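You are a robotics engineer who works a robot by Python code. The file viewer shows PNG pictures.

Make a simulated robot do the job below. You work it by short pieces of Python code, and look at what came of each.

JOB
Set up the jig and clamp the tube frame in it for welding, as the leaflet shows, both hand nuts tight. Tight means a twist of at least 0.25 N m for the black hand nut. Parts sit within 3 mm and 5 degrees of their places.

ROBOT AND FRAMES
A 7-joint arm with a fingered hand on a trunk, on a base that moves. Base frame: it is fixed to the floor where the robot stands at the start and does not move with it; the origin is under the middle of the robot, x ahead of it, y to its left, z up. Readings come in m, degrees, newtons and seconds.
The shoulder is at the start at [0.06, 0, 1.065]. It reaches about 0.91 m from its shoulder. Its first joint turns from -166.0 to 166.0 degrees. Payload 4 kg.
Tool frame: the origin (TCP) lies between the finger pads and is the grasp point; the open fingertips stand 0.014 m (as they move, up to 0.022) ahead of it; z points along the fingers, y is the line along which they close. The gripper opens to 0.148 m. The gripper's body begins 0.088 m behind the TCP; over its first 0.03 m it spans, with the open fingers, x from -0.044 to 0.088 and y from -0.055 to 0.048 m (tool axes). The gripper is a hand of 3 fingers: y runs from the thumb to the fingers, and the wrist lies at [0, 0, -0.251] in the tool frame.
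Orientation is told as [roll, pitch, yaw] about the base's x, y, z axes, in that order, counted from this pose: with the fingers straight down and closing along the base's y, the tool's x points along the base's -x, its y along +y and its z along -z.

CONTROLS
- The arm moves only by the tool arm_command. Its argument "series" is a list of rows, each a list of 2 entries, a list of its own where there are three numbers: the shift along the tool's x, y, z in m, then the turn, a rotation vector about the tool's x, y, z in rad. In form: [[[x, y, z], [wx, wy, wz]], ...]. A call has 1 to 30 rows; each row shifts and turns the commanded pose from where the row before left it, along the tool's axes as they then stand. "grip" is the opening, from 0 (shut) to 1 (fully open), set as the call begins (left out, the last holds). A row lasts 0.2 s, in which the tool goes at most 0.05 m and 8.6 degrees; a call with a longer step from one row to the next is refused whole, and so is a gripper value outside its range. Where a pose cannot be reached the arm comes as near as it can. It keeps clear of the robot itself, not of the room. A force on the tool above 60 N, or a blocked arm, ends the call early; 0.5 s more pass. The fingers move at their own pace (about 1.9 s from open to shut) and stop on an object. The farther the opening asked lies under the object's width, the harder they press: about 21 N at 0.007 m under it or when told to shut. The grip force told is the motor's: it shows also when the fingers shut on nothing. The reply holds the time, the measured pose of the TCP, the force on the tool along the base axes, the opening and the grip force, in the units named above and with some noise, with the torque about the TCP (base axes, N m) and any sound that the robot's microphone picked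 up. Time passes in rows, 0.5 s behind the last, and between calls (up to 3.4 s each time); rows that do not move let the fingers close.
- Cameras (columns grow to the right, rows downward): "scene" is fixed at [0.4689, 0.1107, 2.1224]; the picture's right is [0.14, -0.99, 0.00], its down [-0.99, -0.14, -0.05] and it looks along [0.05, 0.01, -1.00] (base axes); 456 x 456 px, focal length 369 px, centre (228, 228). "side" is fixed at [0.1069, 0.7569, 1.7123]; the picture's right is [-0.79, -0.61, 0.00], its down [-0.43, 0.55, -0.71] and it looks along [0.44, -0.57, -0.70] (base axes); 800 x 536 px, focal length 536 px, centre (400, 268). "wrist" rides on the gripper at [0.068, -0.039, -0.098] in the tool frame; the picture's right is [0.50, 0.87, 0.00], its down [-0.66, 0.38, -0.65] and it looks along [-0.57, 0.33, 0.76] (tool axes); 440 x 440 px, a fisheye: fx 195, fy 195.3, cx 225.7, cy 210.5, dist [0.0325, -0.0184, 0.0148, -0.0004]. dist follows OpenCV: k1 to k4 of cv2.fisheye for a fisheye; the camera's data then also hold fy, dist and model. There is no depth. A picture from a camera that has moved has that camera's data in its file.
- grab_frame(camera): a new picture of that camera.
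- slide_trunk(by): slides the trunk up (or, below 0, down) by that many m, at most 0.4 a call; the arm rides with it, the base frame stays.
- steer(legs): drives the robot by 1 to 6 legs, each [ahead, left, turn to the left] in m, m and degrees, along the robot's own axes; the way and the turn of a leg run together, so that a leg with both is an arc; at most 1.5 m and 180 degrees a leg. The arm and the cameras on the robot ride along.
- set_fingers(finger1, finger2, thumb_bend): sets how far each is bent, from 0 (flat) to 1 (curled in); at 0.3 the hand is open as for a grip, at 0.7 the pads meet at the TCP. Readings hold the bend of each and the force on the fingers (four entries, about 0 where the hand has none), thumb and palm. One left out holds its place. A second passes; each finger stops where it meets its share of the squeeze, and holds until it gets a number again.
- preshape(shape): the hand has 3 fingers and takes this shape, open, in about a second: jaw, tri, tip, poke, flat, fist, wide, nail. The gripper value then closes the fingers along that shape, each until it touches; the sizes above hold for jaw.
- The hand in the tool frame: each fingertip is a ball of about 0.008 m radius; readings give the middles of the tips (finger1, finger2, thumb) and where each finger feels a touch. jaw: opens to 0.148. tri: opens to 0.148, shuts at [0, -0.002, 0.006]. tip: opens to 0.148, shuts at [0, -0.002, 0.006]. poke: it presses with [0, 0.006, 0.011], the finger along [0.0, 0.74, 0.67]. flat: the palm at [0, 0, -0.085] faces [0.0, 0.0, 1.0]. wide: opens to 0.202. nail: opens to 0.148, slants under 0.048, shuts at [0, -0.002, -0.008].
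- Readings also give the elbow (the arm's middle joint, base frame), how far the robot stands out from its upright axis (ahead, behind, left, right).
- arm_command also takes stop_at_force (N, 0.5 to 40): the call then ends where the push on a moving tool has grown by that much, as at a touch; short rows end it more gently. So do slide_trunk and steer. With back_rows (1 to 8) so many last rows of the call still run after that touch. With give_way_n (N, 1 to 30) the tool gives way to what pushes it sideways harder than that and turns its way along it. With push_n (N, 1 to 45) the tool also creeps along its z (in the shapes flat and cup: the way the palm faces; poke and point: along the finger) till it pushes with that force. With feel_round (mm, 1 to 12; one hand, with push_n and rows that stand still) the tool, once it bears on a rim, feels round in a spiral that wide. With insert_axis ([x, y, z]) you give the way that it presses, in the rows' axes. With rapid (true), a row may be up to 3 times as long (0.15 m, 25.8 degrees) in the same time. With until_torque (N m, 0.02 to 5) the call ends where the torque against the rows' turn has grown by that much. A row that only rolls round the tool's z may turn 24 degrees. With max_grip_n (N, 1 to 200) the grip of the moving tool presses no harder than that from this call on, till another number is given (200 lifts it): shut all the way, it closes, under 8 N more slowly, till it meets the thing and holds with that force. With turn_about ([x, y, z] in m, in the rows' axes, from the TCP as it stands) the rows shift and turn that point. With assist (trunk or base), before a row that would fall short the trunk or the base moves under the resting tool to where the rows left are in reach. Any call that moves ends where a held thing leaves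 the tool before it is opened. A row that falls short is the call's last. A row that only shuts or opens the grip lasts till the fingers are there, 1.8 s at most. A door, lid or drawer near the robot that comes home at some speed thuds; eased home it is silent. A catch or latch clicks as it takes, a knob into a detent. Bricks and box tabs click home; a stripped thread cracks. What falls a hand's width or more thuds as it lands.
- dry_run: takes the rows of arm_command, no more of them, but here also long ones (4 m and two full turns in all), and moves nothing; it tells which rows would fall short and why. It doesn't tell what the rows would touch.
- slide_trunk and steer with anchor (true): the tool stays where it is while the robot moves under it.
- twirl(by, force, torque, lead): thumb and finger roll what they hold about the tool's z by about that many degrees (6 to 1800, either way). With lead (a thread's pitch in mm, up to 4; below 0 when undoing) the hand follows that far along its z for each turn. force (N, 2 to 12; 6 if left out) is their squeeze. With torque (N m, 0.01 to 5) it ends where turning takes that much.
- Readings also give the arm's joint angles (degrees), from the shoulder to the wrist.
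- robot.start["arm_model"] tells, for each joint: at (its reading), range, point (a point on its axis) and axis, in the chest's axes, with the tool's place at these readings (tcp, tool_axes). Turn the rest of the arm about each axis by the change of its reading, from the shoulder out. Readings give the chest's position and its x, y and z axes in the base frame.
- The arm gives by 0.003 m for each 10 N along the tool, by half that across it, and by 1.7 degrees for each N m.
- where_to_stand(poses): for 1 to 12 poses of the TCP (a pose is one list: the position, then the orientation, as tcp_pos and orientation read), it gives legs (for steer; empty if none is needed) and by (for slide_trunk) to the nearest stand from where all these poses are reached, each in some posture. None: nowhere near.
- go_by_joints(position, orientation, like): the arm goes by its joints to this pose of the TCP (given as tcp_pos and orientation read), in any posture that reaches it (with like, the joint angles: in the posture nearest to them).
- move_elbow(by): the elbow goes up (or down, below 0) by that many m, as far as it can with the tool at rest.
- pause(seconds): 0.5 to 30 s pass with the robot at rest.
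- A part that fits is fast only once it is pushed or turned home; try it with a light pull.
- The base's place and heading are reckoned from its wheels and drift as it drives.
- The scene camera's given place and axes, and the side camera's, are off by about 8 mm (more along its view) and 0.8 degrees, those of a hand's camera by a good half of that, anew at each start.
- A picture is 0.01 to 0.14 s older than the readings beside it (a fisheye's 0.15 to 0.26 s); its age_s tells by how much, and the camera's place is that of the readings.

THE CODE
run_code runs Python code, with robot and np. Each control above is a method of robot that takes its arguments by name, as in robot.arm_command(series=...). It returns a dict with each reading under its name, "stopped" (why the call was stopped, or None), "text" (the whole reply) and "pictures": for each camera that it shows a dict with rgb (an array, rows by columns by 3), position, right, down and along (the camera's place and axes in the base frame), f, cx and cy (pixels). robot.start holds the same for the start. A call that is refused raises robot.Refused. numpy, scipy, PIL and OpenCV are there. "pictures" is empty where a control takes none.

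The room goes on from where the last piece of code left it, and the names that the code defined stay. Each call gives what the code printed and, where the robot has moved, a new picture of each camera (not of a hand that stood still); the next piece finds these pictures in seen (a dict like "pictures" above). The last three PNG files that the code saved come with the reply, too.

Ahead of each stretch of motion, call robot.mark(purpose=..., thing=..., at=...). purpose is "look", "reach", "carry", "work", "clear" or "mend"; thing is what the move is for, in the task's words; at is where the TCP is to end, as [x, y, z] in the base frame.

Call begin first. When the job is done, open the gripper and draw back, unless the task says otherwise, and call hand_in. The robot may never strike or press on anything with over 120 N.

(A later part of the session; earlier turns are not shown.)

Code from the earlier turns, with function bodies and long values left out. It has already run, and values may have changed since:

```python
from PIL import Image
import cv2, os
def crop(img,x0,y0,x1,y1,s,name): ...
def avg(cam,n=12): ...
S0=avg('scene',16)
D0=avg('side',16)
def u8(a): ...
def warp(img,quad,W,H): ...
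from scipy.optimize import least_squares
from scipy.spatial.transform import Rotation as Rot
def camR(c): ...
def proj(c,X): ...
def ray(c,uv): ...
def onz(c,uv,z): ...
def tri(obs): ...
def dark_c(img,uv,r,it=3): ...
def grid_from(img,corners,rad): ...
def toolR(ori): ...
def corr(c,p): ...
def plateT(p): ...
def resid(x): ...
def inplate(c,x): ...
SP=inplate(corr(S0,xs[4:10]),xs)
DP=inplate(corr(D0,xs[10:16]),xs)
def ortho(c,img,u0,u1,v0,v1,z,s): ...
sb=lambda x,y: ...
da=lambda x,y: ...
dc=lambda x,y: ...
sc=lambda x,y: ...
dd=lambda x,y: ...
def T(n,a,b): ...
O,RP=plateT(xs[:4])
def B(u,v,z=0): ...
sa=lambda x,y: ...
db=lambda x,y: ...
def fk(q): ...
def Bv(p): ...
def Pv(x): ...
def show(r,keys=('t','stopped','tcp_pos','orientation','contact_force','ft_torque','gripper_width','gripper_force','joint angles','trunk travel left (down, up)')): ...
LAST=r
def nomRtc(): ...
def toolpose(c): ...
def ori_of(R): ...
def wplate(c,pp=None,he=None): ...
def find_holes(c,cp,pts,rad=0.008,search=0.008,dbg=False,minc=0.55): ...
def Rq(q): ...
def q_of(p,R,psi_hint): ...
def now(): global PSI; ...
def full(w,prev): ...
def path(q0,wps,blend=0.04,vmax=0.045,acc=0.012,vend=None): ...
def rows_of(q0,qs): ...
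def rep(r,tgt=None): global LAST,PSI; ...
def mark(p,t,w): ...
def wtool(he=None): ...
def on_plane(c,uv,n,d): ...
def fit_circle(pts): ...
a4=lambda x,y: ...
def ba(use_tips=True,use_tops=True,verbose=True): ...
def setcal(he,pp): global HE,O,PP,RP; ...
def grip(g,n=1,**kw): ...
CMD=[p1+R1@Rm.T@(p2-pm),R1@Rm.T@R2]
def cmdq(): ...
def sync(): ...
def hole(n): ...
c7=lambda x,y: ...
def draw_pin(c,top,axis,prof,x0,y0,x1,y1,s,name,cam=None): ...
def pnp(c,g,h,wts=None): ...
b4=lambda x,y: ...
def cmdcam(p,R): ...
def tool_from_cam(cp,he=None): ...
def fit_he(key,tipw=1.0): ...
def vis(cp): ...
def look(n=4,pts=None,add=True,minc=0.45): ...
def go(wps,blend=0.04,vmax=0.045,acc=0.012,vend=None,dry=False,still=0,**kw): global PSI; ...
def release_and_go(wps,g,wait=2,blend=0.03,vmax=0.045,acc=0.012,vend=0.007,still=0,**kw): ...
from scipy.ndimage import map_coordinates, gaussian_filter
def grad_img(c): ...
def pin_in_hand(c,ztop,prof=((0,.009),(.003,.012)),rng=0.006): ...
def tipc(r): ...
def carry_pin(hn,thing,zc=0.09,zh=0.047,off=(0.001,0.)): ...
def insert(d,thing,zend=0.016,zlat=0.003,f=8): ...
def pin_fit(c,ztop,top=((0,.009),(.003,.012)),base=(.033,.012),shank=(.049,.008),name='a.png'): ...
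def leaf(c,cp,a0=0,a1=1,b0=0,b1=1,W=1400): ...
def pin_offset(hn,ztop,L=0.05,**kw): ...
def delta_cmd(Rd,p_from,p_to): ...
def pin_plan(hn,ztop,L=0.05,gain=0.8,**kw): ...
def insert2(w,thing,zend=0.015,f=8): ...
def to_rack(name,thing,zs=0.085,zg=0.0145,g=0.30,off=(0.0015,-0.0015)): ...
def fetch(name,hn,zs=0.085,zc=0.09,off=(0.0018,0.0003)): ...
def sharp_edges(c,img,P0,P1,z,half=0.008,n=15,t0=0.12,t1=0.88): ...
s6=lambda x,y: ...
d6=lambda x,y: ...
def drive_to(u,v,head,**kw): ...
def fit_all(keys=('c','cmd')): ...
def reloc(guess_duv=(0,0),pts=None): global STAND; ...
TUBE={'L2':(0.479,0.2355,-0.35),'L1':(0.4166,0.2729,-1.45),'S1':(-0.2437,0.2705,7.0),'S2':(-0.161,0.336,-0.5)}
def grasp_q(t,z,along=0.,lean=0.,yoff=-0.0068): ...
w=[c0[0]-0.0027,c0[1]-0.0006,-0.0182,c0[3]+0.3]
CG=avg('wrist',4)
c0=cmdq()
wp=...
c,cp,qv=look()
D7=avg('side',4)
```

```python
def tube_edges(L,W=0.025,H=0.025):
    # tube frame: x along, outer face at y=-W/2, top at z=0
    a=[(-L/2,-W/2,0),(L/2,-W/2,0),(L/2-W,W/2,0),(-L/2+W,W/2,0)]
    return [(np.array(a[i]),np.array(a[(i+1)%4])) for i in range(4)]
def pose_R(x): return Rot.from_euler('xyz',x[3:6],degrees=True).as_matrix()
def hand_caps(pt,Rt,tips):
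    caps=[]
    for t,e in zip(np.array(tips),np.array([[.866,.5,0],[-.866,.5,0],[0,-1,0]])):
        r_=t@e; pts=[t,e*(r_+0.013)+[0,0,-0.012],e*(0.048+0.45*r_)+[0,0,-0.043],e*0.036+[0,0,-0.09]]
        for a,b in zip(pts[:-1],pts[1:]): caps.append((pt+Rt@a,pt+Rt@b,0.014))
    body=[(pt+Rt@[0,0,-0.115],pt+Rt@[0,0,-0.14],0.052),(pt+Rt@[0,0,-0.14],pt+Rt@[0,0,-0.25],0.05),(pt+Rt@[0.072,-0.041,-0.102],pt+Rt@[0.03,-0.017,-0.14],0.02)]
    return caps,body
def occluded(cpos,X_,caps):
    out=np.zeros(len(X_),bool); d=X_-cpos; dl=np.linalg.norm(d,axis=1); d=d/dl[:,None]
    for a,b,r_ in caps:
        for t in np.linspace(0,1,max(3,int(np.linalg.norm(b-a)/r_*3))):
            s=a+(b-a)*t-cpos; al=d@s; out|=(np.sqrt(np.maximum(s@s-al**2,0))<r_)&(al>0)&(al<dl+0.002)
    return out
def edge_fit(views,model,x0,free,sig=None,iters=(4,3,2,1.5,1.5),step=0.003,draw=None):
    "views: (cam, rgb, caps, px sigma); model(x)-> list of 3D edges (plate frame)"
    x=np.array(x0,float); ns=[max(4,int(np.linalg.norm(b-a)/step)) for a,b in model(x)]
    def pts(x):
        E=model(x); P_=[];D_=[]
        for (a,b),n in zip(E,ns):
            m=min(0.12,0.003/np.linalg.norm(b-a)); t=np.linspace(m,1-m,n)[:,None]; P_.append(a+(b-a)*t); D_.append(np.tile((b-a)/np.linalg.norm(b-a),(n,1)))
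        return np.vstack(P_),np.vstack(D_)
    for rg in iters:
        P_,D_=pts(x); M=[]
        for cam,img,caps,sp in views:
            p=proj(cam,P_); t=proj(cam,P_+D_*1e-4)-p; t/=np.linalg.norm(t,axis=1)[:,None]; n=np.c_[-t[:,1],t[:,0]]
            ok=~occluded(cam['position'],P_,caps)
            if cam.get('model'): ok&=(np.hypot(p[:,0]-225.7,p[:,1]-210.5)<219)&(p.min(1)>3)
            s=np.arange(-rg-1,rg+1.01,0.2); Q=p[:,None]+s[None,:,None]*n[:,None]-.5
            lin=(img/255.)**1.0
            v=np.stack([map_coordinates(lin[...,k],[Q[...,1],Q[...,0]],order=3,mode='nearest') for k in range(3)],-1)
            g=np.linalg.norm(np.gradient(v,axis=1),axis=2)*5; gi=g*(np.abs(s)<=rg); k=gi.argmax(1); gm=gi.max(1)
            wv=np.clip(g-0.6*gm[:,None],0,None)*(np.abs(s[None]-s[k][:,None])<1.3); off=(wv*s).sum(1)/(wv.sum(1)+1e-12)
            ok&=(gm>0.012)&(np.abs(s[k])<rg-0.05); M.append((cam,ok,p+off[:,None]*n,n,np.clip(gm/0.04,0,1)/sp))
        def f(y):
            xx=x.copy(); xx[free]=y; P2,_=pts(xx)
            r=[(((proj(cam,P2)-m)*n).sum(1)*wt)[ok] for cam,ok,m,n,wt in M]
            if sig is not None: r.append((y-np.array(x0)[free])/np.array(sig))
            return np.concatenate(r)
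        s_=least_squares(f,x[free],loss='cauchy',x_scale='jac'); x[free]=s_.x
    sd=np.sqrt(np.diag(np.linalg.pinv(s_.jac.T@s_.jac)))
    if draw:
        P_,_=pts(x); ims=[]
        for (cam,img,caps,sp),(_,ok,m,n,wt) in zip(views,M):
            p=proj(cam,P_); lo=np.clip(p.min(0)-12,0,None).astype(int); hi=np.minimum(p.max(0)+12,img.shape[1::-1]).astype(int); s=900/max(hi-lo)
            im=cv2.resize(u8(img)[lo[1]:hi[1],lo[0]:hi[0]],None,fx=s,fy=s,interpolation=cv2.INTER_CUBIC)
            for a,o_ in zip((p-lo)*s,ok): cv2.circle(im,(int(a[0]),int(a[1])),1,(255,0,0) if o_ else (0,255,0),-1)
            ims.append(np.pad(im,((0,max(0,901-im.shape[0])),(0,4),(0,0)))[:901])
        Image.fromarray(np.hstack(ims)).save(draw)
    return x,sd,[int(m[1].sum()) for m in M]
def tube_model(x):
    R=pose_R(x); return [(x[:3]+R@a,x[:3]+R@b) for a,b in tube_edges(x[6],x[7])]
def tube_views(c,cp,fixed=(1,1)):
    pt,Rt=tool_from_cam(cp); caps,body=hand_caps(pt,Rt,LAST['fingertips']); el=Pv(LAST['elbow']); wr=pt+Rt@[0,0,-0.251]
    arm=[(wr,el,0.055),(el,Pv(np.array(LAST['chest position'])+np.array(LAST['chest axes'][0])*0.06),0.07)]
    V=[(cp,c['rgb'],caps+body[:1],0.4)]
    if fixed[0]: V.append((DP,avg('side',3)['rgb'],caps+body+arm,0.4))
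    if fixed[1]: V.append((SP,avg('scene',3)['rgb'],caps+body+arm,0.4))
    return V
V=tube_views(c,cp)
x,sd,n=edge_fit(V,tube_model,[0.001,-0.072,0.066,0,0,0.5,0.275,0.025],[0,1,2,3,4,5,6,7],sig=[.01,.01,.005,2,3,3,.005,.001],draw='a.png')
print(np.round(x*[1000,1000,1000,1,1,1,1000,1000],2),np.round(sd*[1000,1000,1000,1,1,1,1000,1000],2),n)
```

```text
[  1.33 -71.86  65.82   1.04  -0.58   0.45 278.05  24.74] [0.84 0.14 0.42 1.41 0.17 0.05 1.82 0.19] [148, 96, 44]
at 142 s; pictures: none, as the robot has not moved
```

View /workdir/runs/start0/a.png

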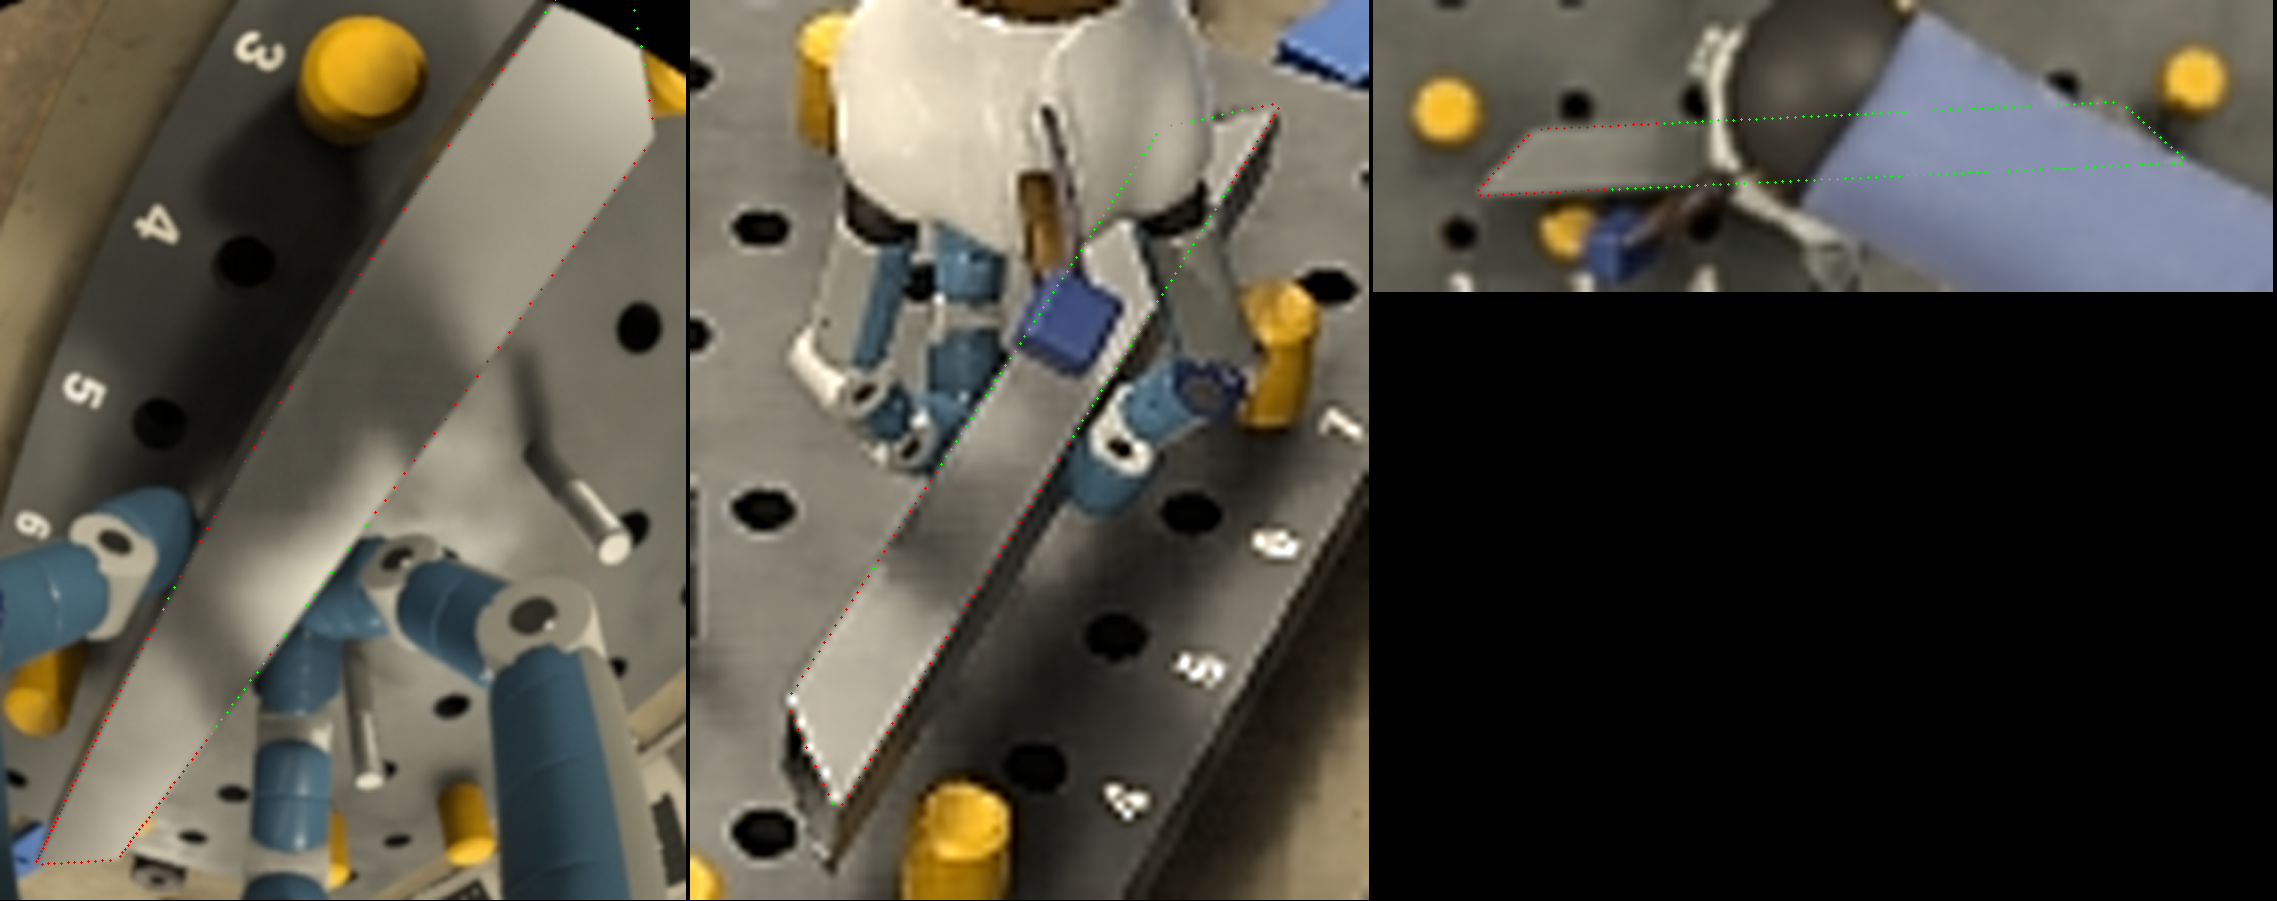

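```python
SCX=np.array([1000,1000,1000,1,1,1,1000,1000])
for nm,L,th in [('L2',.275,90),('L1',.275,-90),('S1',.175,-90),('S2',.175,90)]:
    u,v,h=TUBE[nm]
    for tag,VV in [('both',[(SP,S0['rgb'],[],0.4),(DP,D0['rgb'],[],0.4)]),('scene',[(SP,S0['rgb'],[],0.4)]),('side',[(DP,D0['rgb'],[],0.4)])]:
        if nm[0]=='L' and tag!='scene': continue
        xx,sd,n=edge_fit(VV,tube_model,[u,v,-0.015,0,0,th+h,L,0.025],[0,1,5,6,7]+([2] if tag=='both' else []),iters=(1.5,1.2,1.2),step=0.002)
        print(nm,tag,np.round(xx*SCX,2),np.round(sd*1000,2)[[0,1,3,4]],n)
xx,sd,n=edge_fit([(wplate(CG),CG['rgb'],[],0.4)],tube_model,[0.475,0.2345,-0.015,0,0,90,.275,.025],[0,1,2,5,6],sig=[.01,.01,.003,3,.005],draw='a.png'); print(np.round(xx*SCX,2),sd*1000)
```

```text
L2 scene [478.28 234.4  -15.     0.     0.    89.83 274.85  25.58] [0.1  0.4  0.77 0.21] [280]
L1 scene [415.74 273.42 -15.     0.     0.   -91.39 276.58  25.95] [0.11 0.46 0.88 0.22] [275]
S1 both [-243.94  271.78  -15.54    0.      0.    -83.11  173.65   24.89] [0.12 0.29 0.51 0.17] [182, 181]
S1 scene [-243.74  271.25  -15.      0.      0.    -83.09  173.72   25.44] [0.16 0.46 0.88 0.3 ] [181]
S1 side [-244.33  271.55  -15.      0.      0.    -83.11  173.58   24.64] [0.1  0.32 0.61 0.19] [181]
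S2 both [-161.28  336.64  -15.86    0.      0.     89.56  174.65   24.84] [0.13 0.3  0.53 0.17] [181, 181]
S2 scene [-161.2   336.57  -15.      0.      0.     89.21  174.92   25.2 ] [0.15 0.47 0.85 0.3 ] [182]
S2 side [-161.89  335.94  -15.      0.      0.     89.68  174.09   24.61] [0.1  0.35 0.67 0.19] [181]
[477.19 232.15 -13.6    0.     0.    89.66 272.26  25.  ] [ 0.0662  0.332   0.1921 29.0677  0.7966]
at 142 s; pictures: a.png
```

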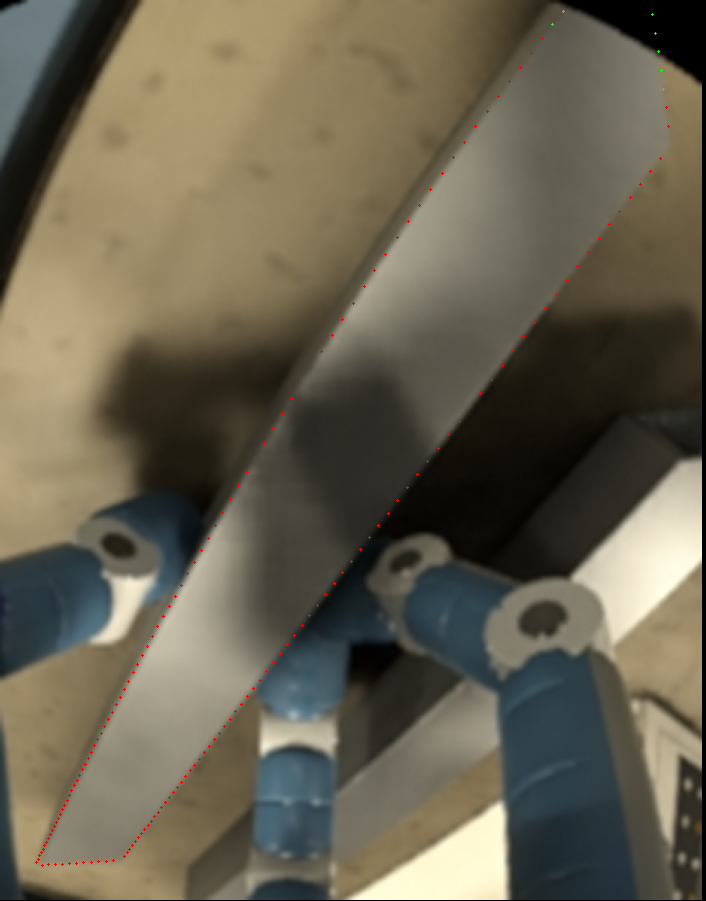

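```python
x,sd,n=edge_fit(V,tube_model,[0.001,-0.072,0.066,0,0,0.5,0.274,0.025],[0,1,2,4,5],sig=[.01,.01,.005,3,3]); print(np.round(x*SCX,2),sd*1000)
def tube_cmd(x,target,th):
    Rd=Rot.from_euler('z',th,degrees=True).as_matrix()@pose_R(x).T
    return delta_cmd(Rd,x[:3],target)
w=tube_cmd(x,[0,-0.0725,0.0285],0); print(w,cmdq())
mark('carry','long tube',[0,-0.0675,0.02])
q=go([[w[0],w[1],cmdq()[2]-0.005,*w[3:]],w],blend=0.003,vmax=0.012,acc=0.005,vend=0.004,still=2)
c,cp,qv=look(); V=tube_views(c,cp)
x,sd,n=edge_fit(V,tube_model,[0.0,-0.0725,0.0285,0,0,0,0.274,0.025],[0,1,2,4,5],sig=[.01,.01,.005,3,3],draw='a.png'); print(np.round(x*SCX,2),sd*1000)
```

```text
[ -0.42 -71.85  65.89   0.    -0.96   0.35 274.    25.  ] [  0.4111   0.0608   0.205  121.7214  40.7078]
[  0.0014  -0.0647   0.0246 -90.3485   0.       0.9583] [  0.001  -0.064   0.062 -90.      0.      0.   ]
t 143.8 stop: None | q [ -0.4 -65.3  22.2] [-90.5   -0.35   0.92] | err [-1.8 -0.7 -2.4] [-0.15 -0.35 -0.04]
   F [-0.8 -0.2 -2.8] T [ 0.03 -0.07  0.  ] w 0.0288 gf 21.0 ff [0.1, 18.1, 0.1, 0.0, 20.9, 0.0] J [-42.6, 36.8, 8.9, 105.2, -7.3, 38.1, 55.9] trunk 0.001
    ['mean force: [0.06, 0.15, -3.69]', 'touch: [-, [-0.0016, 0.0053, 0.0035], [0.0001, -0.0209, 0.0049]]', "joints allow a turn about the tool's z of: [170.0, -270.0]"]
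  dpos [1.2 1.  1.4] drot [0.02 0.01 0.01] rms 0.15 n 6 pos [-64.8 -99.6 122.2]
  vis [  0.8 -64.3  23.6] [-90.49  -0.33   0.93] vis-cmd [-0.6  0.4 -1. ] vis-read [1.2 1.  1.4]
[ -0.05 -72.42  29.23   0.     0.05  -0.24 274.    25.  ] [ 0.2374  0.0484  0.1503 95.4842 36.0497]
at 144 s; pictures: scene, wrist, side
```

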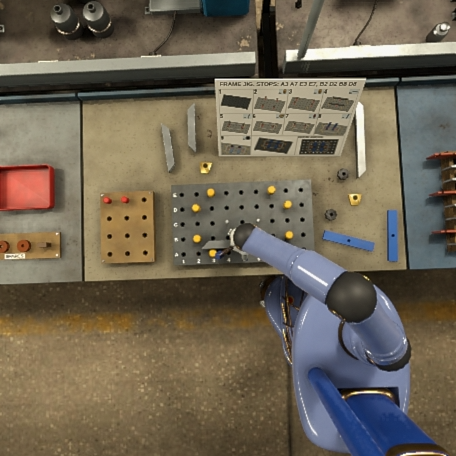

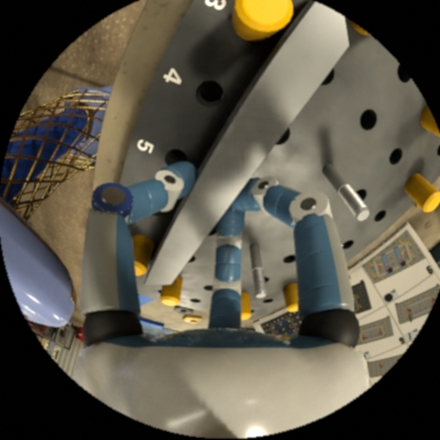

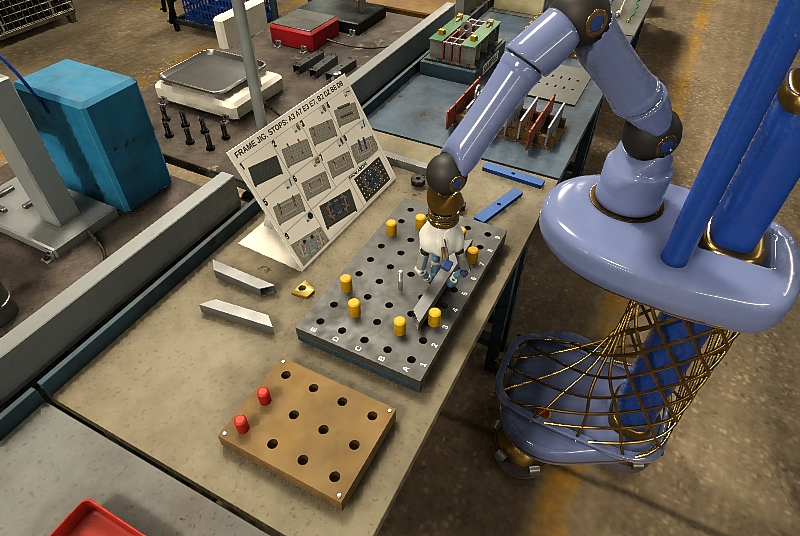

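```python
c0=cmdq(); mark('carry','long tube',[0,-0.0675,0.02])
q=go([[None,c0[1]-0.002,c0[2]-0.003,c0[3]+0.2],[None,c0[1]-0.0046,c0[2]-0.0035],[None,c0[1]-0.0048,c0[2]-0.0058]],blend=0.001,vmax=0.0018,acc=0.0018,still=2)
c,cp,qv=look(); V=tube_views(c,cp)
x,sd,n=edge_fit(V,tube_model,[0.0,-0.0755,0.025,0,0,0,0.274,0.025],[0,1,2,4,5],sig=[.01,.01,.005,3,3],draw='a1.png'); print(np.round(x*SCX,2),sd*1000)
```

```text
t 145.3 stop: None | q [ -0.6 -70.   18.3] [-90.61  -0.47   0.95] | err [-2.  -0.5 -0.5] [-0.46 -0.47 -0.01]
   F [0.1 2.4 1.4] T [-0.05 -0.02  0.03] w 0.0289 gf 20.6 ff [16.9, 19.3, 0.0, 0.0, 20.4, 0.0] J [-43.0, 37.0, 8.8, 105.9, -7.3, 37.2, 56.3] trunk 0.001
    ['mean force: [2.21, 0.33, 0.65]', 'touch: [[0.0035, 0.0061, 0.0026], [-0.0032, 0.0063, 0.0028], [-0.0001, -0.0213, 0.0054]]', "joints allow a turn about the tool's z of: [170.0, -270.0]"]
  dpos [-0.1  1.3 -0.3] drot [ 0.39 -0.25 -0.2 ] rms 0.06 n 5 pos [ -66.3 -103.7  116.7]
  vis [ -0.2 -68.2  18.5] [-90.8   -0.08   0.69] vis-cmd [-1.6  1.2 -0.3] vis-read [0.5 1.7 0.2]
[  0.66 -76.01  24.47   0.    -0.04  -0.43 274.    25.  ] [  0.4655   0.0603   0.2081 106.6253  42.6666]
at 145 s; pictures: scene, wrist, side
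```

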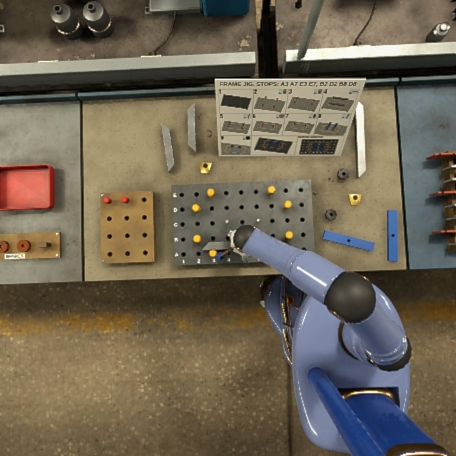

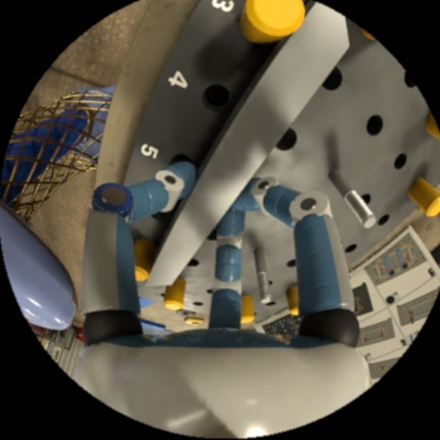

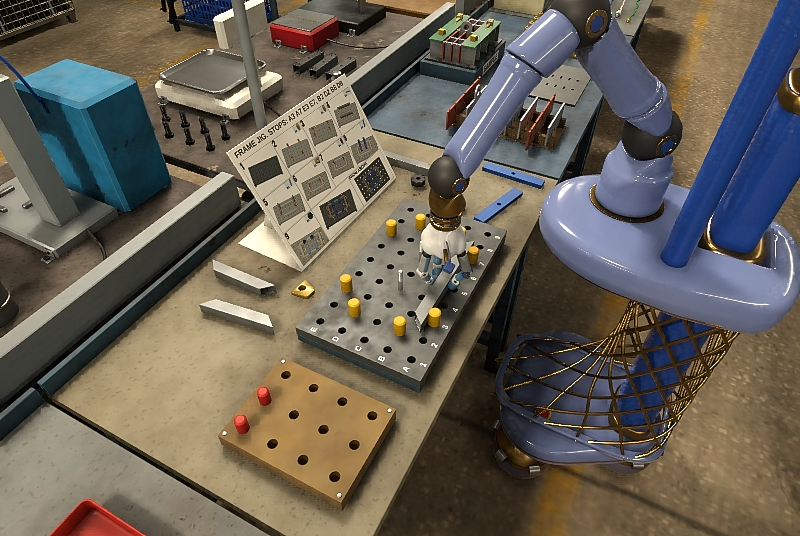

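```python
TUBE['L1']=(0.4157,0.2734,-1.4)
w=grasp_q(TUBE['L1'],0.018,yoff=-0.008); print(w)
wp=[[None,None,0.09],[0.12,-0.05,0.095,-80,0,0],[0.425,0.12,0.08,-5,0,0],[w[0]+0.004,w[1],0.05,w[3]],w]
go(wp+[[None,None,-0.0195]],dry=True)
mark('reach','second long tube',[w[0],w[1],-0.0195])
q=release_and_go(wp,0.44,wait=3,blend=[0.03,0.05,0.06,0.015],vend=0.008,still=2)
c=avg('wrist',4); cp=wplate(c)
V=tube_views(c,cp,fixed=(0,0))
xx,sd,n=edge_fit(V,tube_model,[0.4157,0.2734,-0.015,0,0,-91.4,.274,.025],[0,1,2,5],sig=[.01,.01,.002,3],iters=(7,5,3,2,1.5),draw='a.png'); print(np.round(xx*SCX,2),sd*1000)
S_=avg('scene',4); D_=avg('side',4)
x,sd,n=edge_fit([(SP,S_['rgb'],[],0.4),(DP,D_['rgb'],[],0.4)],tube_model,[0.0,-0.0755,0.025,0,0,0,0.274,0.025],[0,1,5,6],iters=(1.5,1.2,1.2),step=0.002,draw='b.png'); print('placed',np.round(x*SCX,2),sd*1000)
```

```text
[np.float64(0.4077023880817505), np.float64(0.2735954574252212), 0.018, -1.4, np.float64(0.0), np.float64(-0.0)]
21 every row is in reach
fingertips at the last pose, as now bent (base frame): [[0.915, -0.249, 0.876], [0.927, -0.248, 0.876], [0.927, -0.282, 0.872]]
t 152.6 stop: None | q [407.9 271.6  16. ] [-1.51 -0.31  0.08] | err [ 0.2 -2.  -2. ] [-0.11 -0.31  0.08]
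   F [ 0.6  0.6 -0.7] T [ 0.   -0.03  0.  ] w 0.0652 gf 0.1 ff [0.1, 0.1, 0.0, 0.0, 0.0, 0.1] J [11.7, 67.7, 18.0, 45.5, -17.7, 69.0, -86.5] trunk 0.001
    ['mean force: [0.48, 0.47, -0.16]', "joints allow a turn about the tool's z of: [280.0, -90.0]"]
[413.29 273.05 -16.93   0.     0.   -91.56 274.    25.  ] [ 0.0583  0.1656  0.212  31.4985]
placed [  0.35 -75.85  25.     0.     0.    -0.05 275.32  25.  ] [ 0.2609  0.0539 43.7472  0.4995]
at 153 s; pictures: scene, wrist, side, a.png, b.png
```

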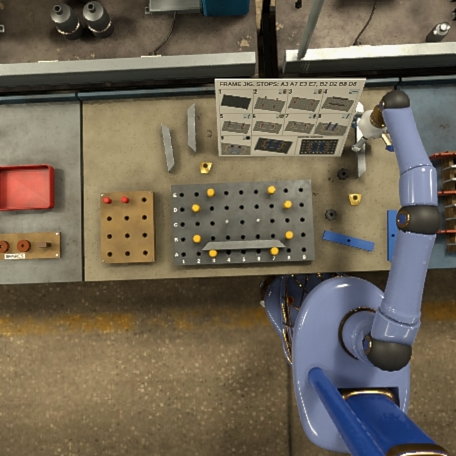

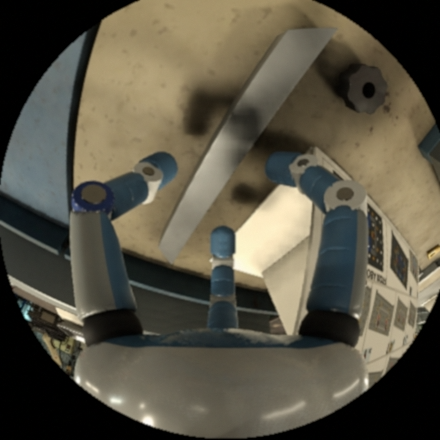

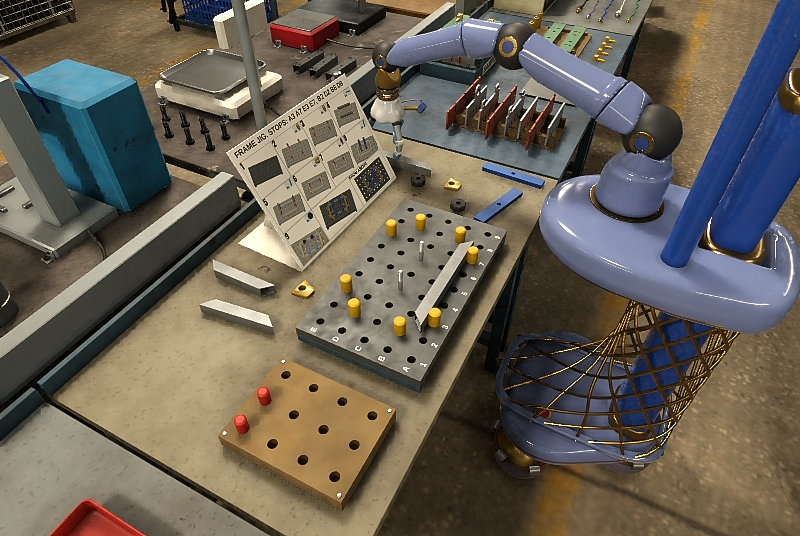

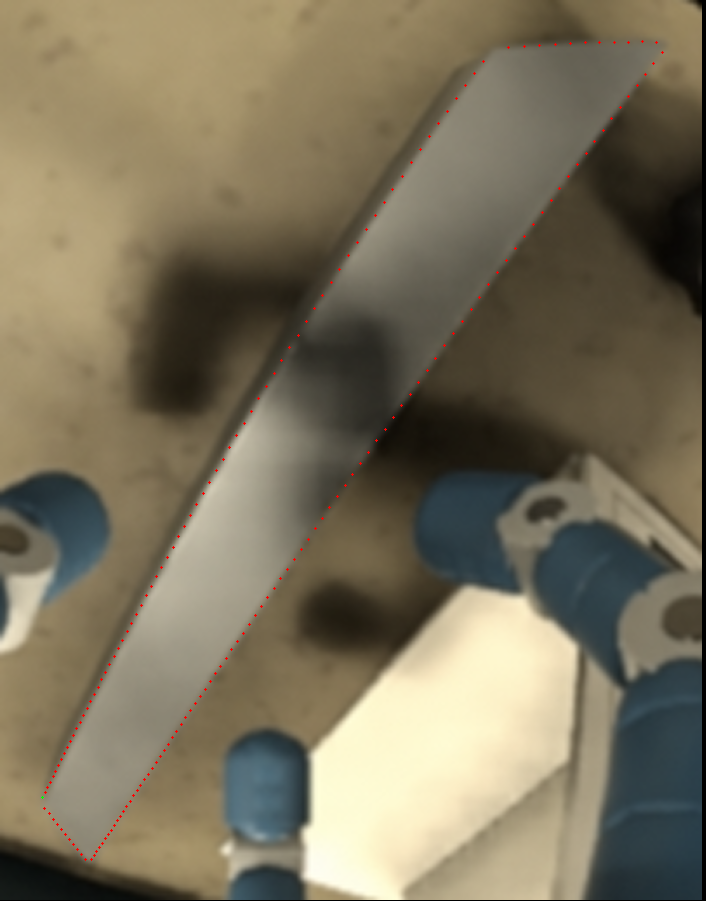

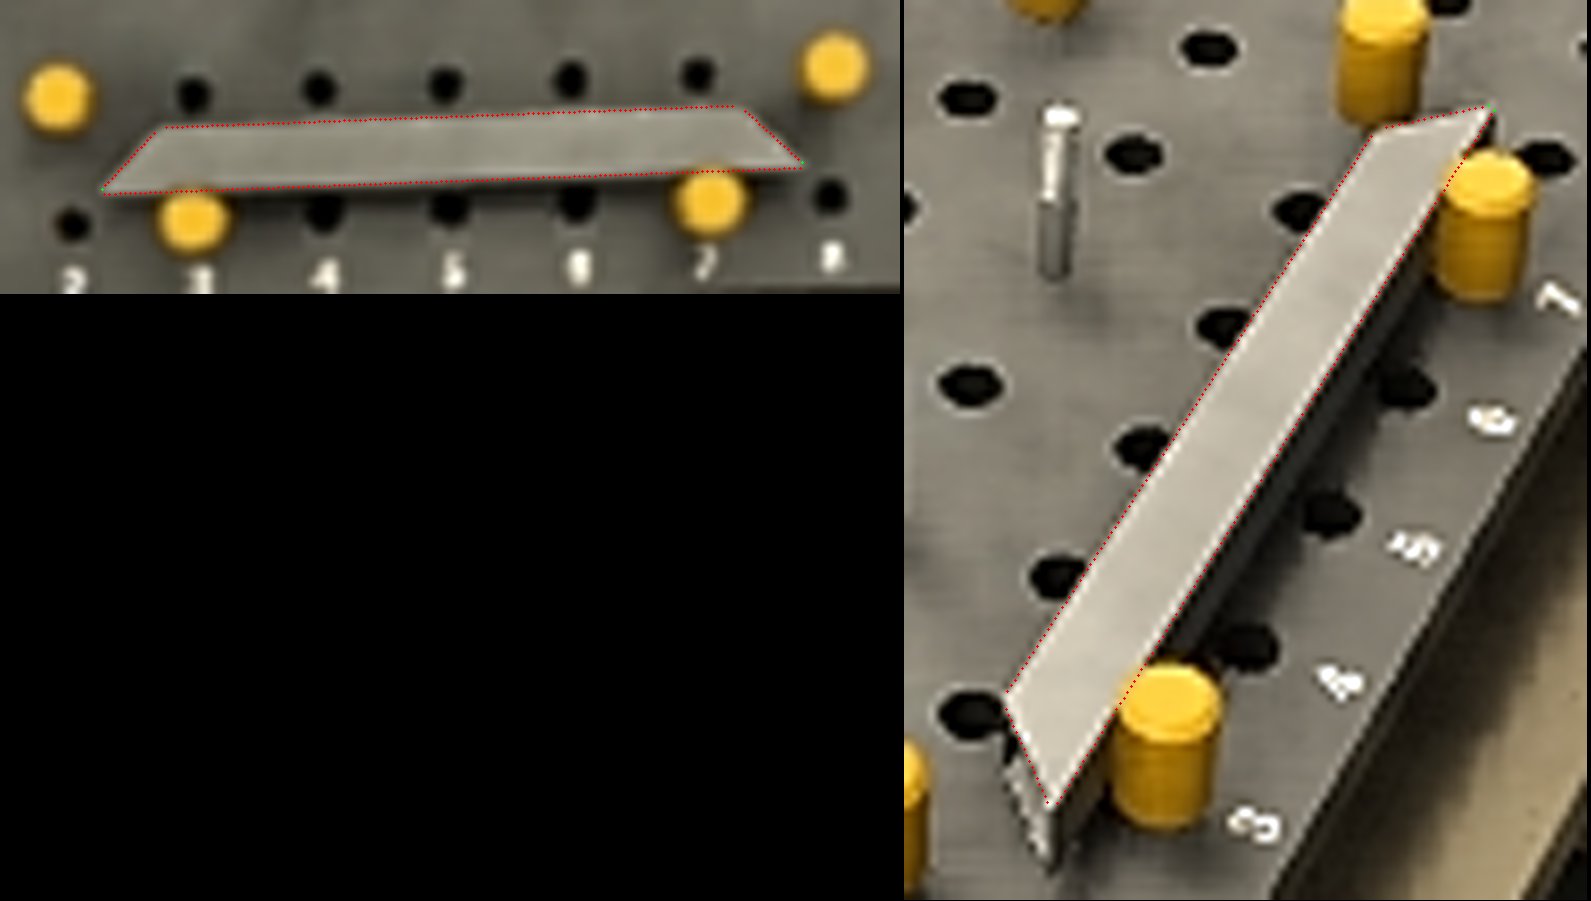

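```python
c0=cmdq(); w=[c0[0]-0.0007,c0[1]+0.0017,-0.0195]
mark('reach','second long tube',w)
q=go([[w[0],w[1],0.005],w],blend=0.006,vmax=0.015,acc=0.008,vend=0.005)
assert np.linalg.norm(LAST['contact_force'])<3
q=grip(0.0,n=3,max_grip_n=30)
c=avg('wrist',4); cp=wplate(c); V=tube_views(c,cp,fixed=(0,0))
xx,sd,n=edge_fit(V,tube_model,[0.4135,0.273,-0.016,0,0,-91.5,.2745,.025],[0,1,2,5],sig=[.01,.01,.002,3],iters=(7,5,3,2,1.5),draw='a.png'); print(np.round(xx*SCX,2),sd*1000)
```

```text
t 153.8 stop: None | q [407.  273.8 -20.2] [-1.58 -0.21  0.16] | err [-0.  -1.4 -0.7] [-0.18 -0.21  0.16]
   F [0.1 0.3 0.5] T [-0.01  0.   -0.02] w 0.0652 gf 0.1 ff [0.0, 0.0, 0.1, 0.0, 0.0, 0.0] J [11.2, 71.7, 17.5, 44.1, -18.1, 66.4, -86.5] trunk 0.001
    ["joints allow a turn about the tool's z of: [280.0, -90.0]"]
t 156.1 stop: None | q [406.6 274.1 -20. ] [-1.54 -0.18  0.16] 
   F [-1.   0.2  0.8] T [0.   0.02 0.02] w 0.0275 gf 11.5 ff [0.1, 2.9, 0.0, 0.1, 1.8, 0.1] J [11.2, 71.7, 17.6, 44.0, -18.1, 66.4, -86.6] trunk 0.001
    ['mean force: [0.27, 0.2, 0.04]', 'touch: [-, [-0.012, 0.0034, 0.008], [0.0004, -0.0225, 0.0068]]', "joints allow a turn about the tool's z of: [280.0, -90.0]"]
   tips [[21.4, 12.6, 7.0], [-11.8, 8.6, 8.1], [-0.3, -27.5, 6.8]]
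[414.19 274.62 -15.74   0.     0.   -91.75 274.5   25.  ] [ 0.0561  0.5613  0.2131 30.2848]
at 156 s; pictures: scene, wrist, side, a.png
```

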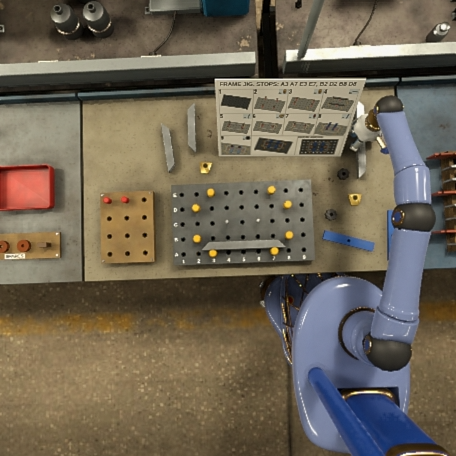

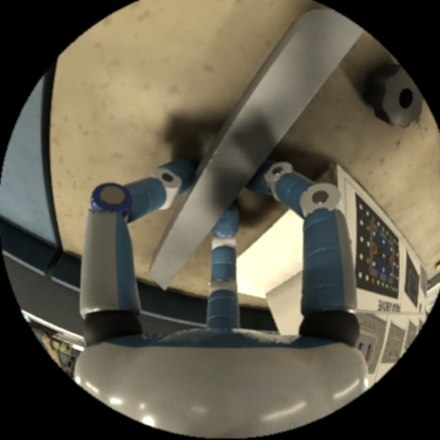

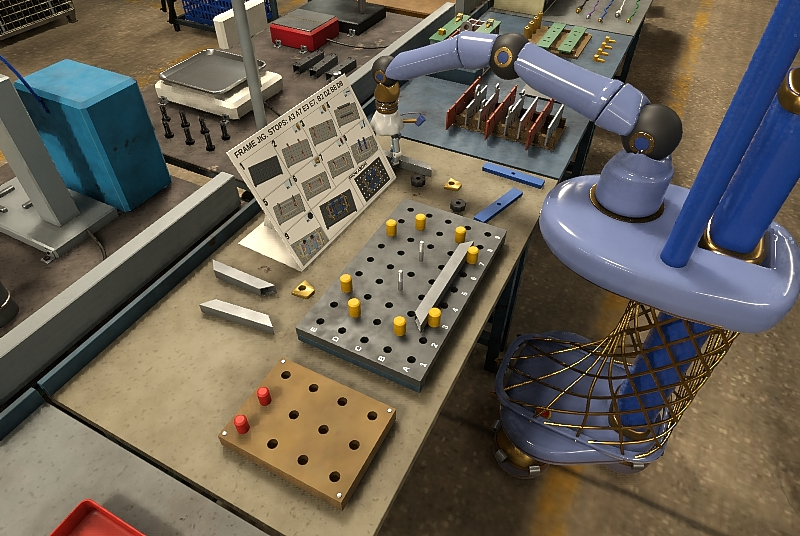

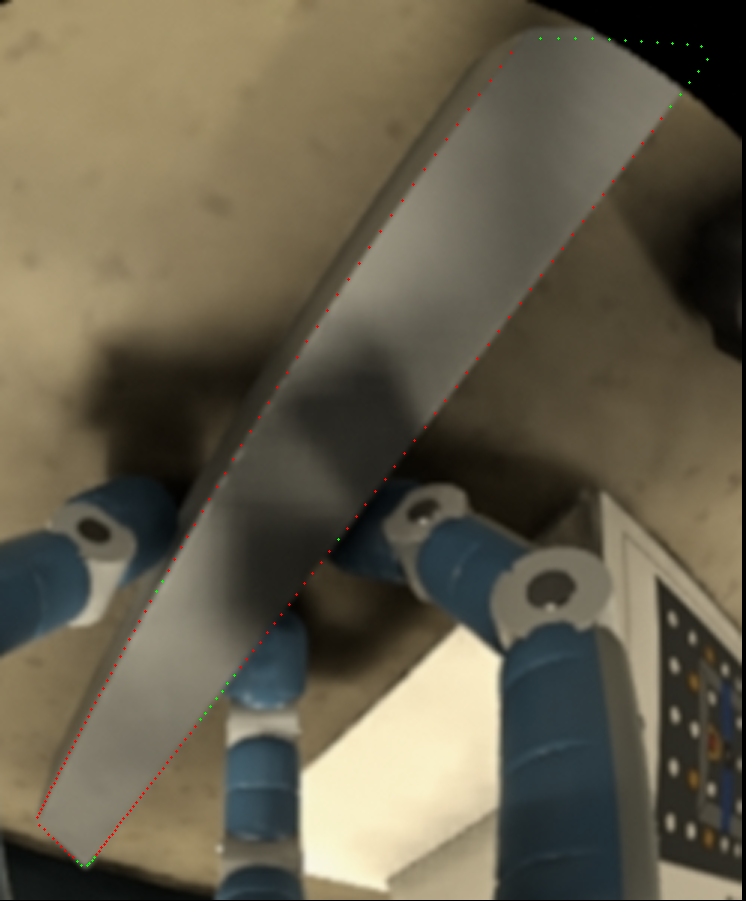

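```python
r=robot.pause(seconds=1.2); rep(r,cmdq()); print(np.array(r['fingertips'])*1000)
```

```text
t 157.3 stop: None | q [406.9 274.  -20.8] [-1.63 -0.22  0.13] | err [-0.1 -1.3 -1.3] [-0.23 -0.22  0.13]
   F [ 0.5 -0.5 -0.9] T [-0.   -0.02 -0.01] w 0.0254 gf 20.9 ff [0.1, 18.6, 0.0, 0.1, 22.0, 0.1] J [11.2, 71.7, 17.5, 44.0, -18.1, 66.4, -86.5] trunk 0.001
    ['mean force: [0.26, -0.23, 0.01]', 'touch: [-, [-0.0019, 0.0057, 0.003], [-0.0001, -0.0215, 0.0059]]']
[[  7.5   8.8   0.1]
 [ -3.4   8.3   3.1]
 [  0.  -26.    6.3]]
at 157 s; pictures: scene, wrist, side
```

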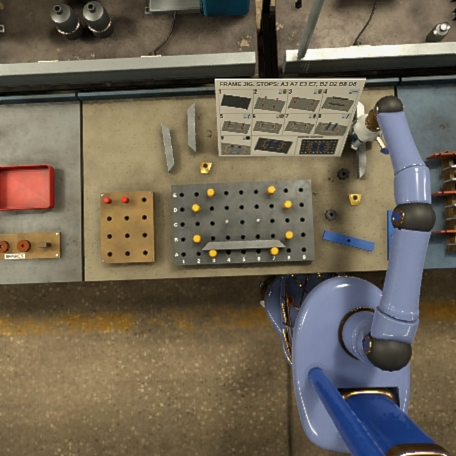

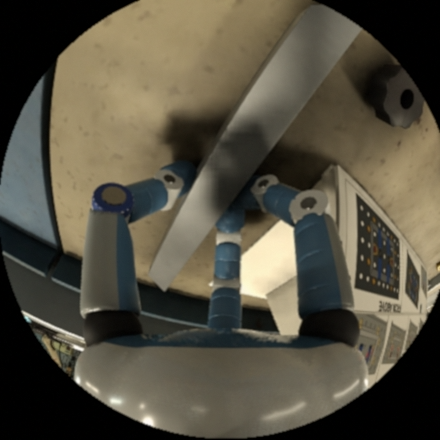

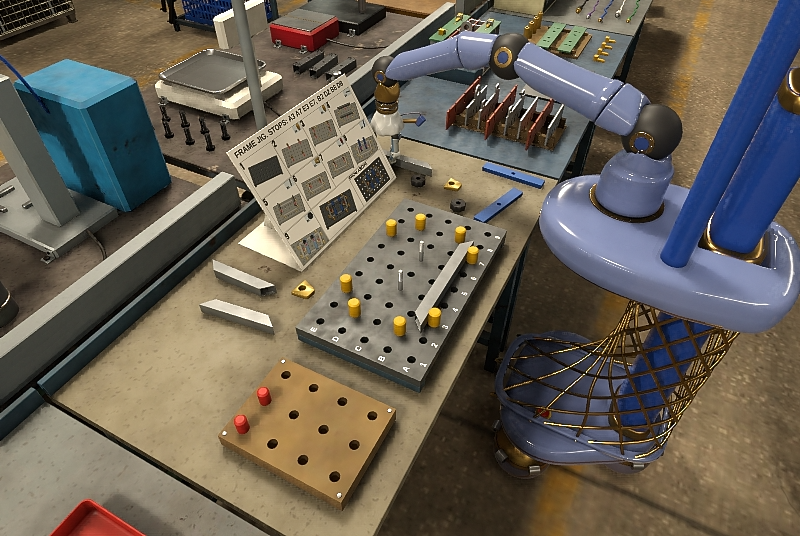

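```python
wp=[[None,None,0.065],[0.41,0.13,0.095,-25,0,0],[0.24,0.06,0.097,-75,0,0],[0.0015,0.0795,0.09,-90,0,0],[None,None,0.062]]
go(wp,blend=[0.04,0.08,0.08,0.02],vmax=0.036,acc=0.007,vend=0.006,dry=True)
mark('carry','second long tube',[0,0.083,0.02])
q=go(wp,blend=[0.04,0.08,0.08,0.02],vmax=0.036,acc=0.007,vend=0.006,still=2)
print(np.array(LAST['fingertips'])*1000)
c,cp,qv=look(); V=tube_views(c,cp)
x,sd,n=edge_fit(V,tube_model,[0.0,0.072,0.066,0,0,180,0.2745,0.025],[0,1,2,4,5],sig=[.01,.01,.005,3,3],iters=(6,4,3,2,1.5),draw='a.png'); print(np.round(x*SCX,2),sd*1000)
```

```text
26 every row is in reach
fingertips at the last pose, as now bent (base frame): [[0.669, 0.117, 0.958], [0.671, 0.106, 0.956], [0.636, 0.104, 0.953]]
t 163.0 stop: None | q [ 0.2 79.1 60.9] [-89.91  -0.37  -0.11] | err [-1.3 -0.4 -1.1] [ 0.09 -0.37 -0.11]
   F [-0.3 -1.2 -3.3] T [ 0.02 -0.01  0.01] w 0.0256 gf 20.4 ff [0.0, 21.7, 0.0, 0.1, 21.1, 0.0] J [-35.9, 47.7, 4.6, 75.1, -3.9, 57.8, 40.9] trunk 0.001
    ['mean force: [-0.19, -0.1, -3.94]', 'touch: [-, [-0.0009, 0.0061, 0.0038], [-0.0004, -0.0226, 0.0054]]', "joints allow a turn about the tool's z of: [160.0, -240.0]"]
[[  8.    8.    0.9]
 [ -2.6   8.8   2.6]
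 [  0.  -26.    6.3]]
  dpos [1.5 0.9 0.7] drot [-0.35  0.19  0.01] rms 0.11 n 6 pos [-65.2  44.1 159. ]
  vis [ 1.4 79.5 61.1] [-89.89  -0.71   0.08] vis-cmd [-0.1  0.  -0.9] vis-read [1.2 0.4 0.2]
[ -0.95  70.8   66.46   0.     2.17 181.89 274.5   25.  ] [ 0.428   0.0574  0.1701 87.4441 32.3092]
at 163 s; pictures: scene, wrist, side
```

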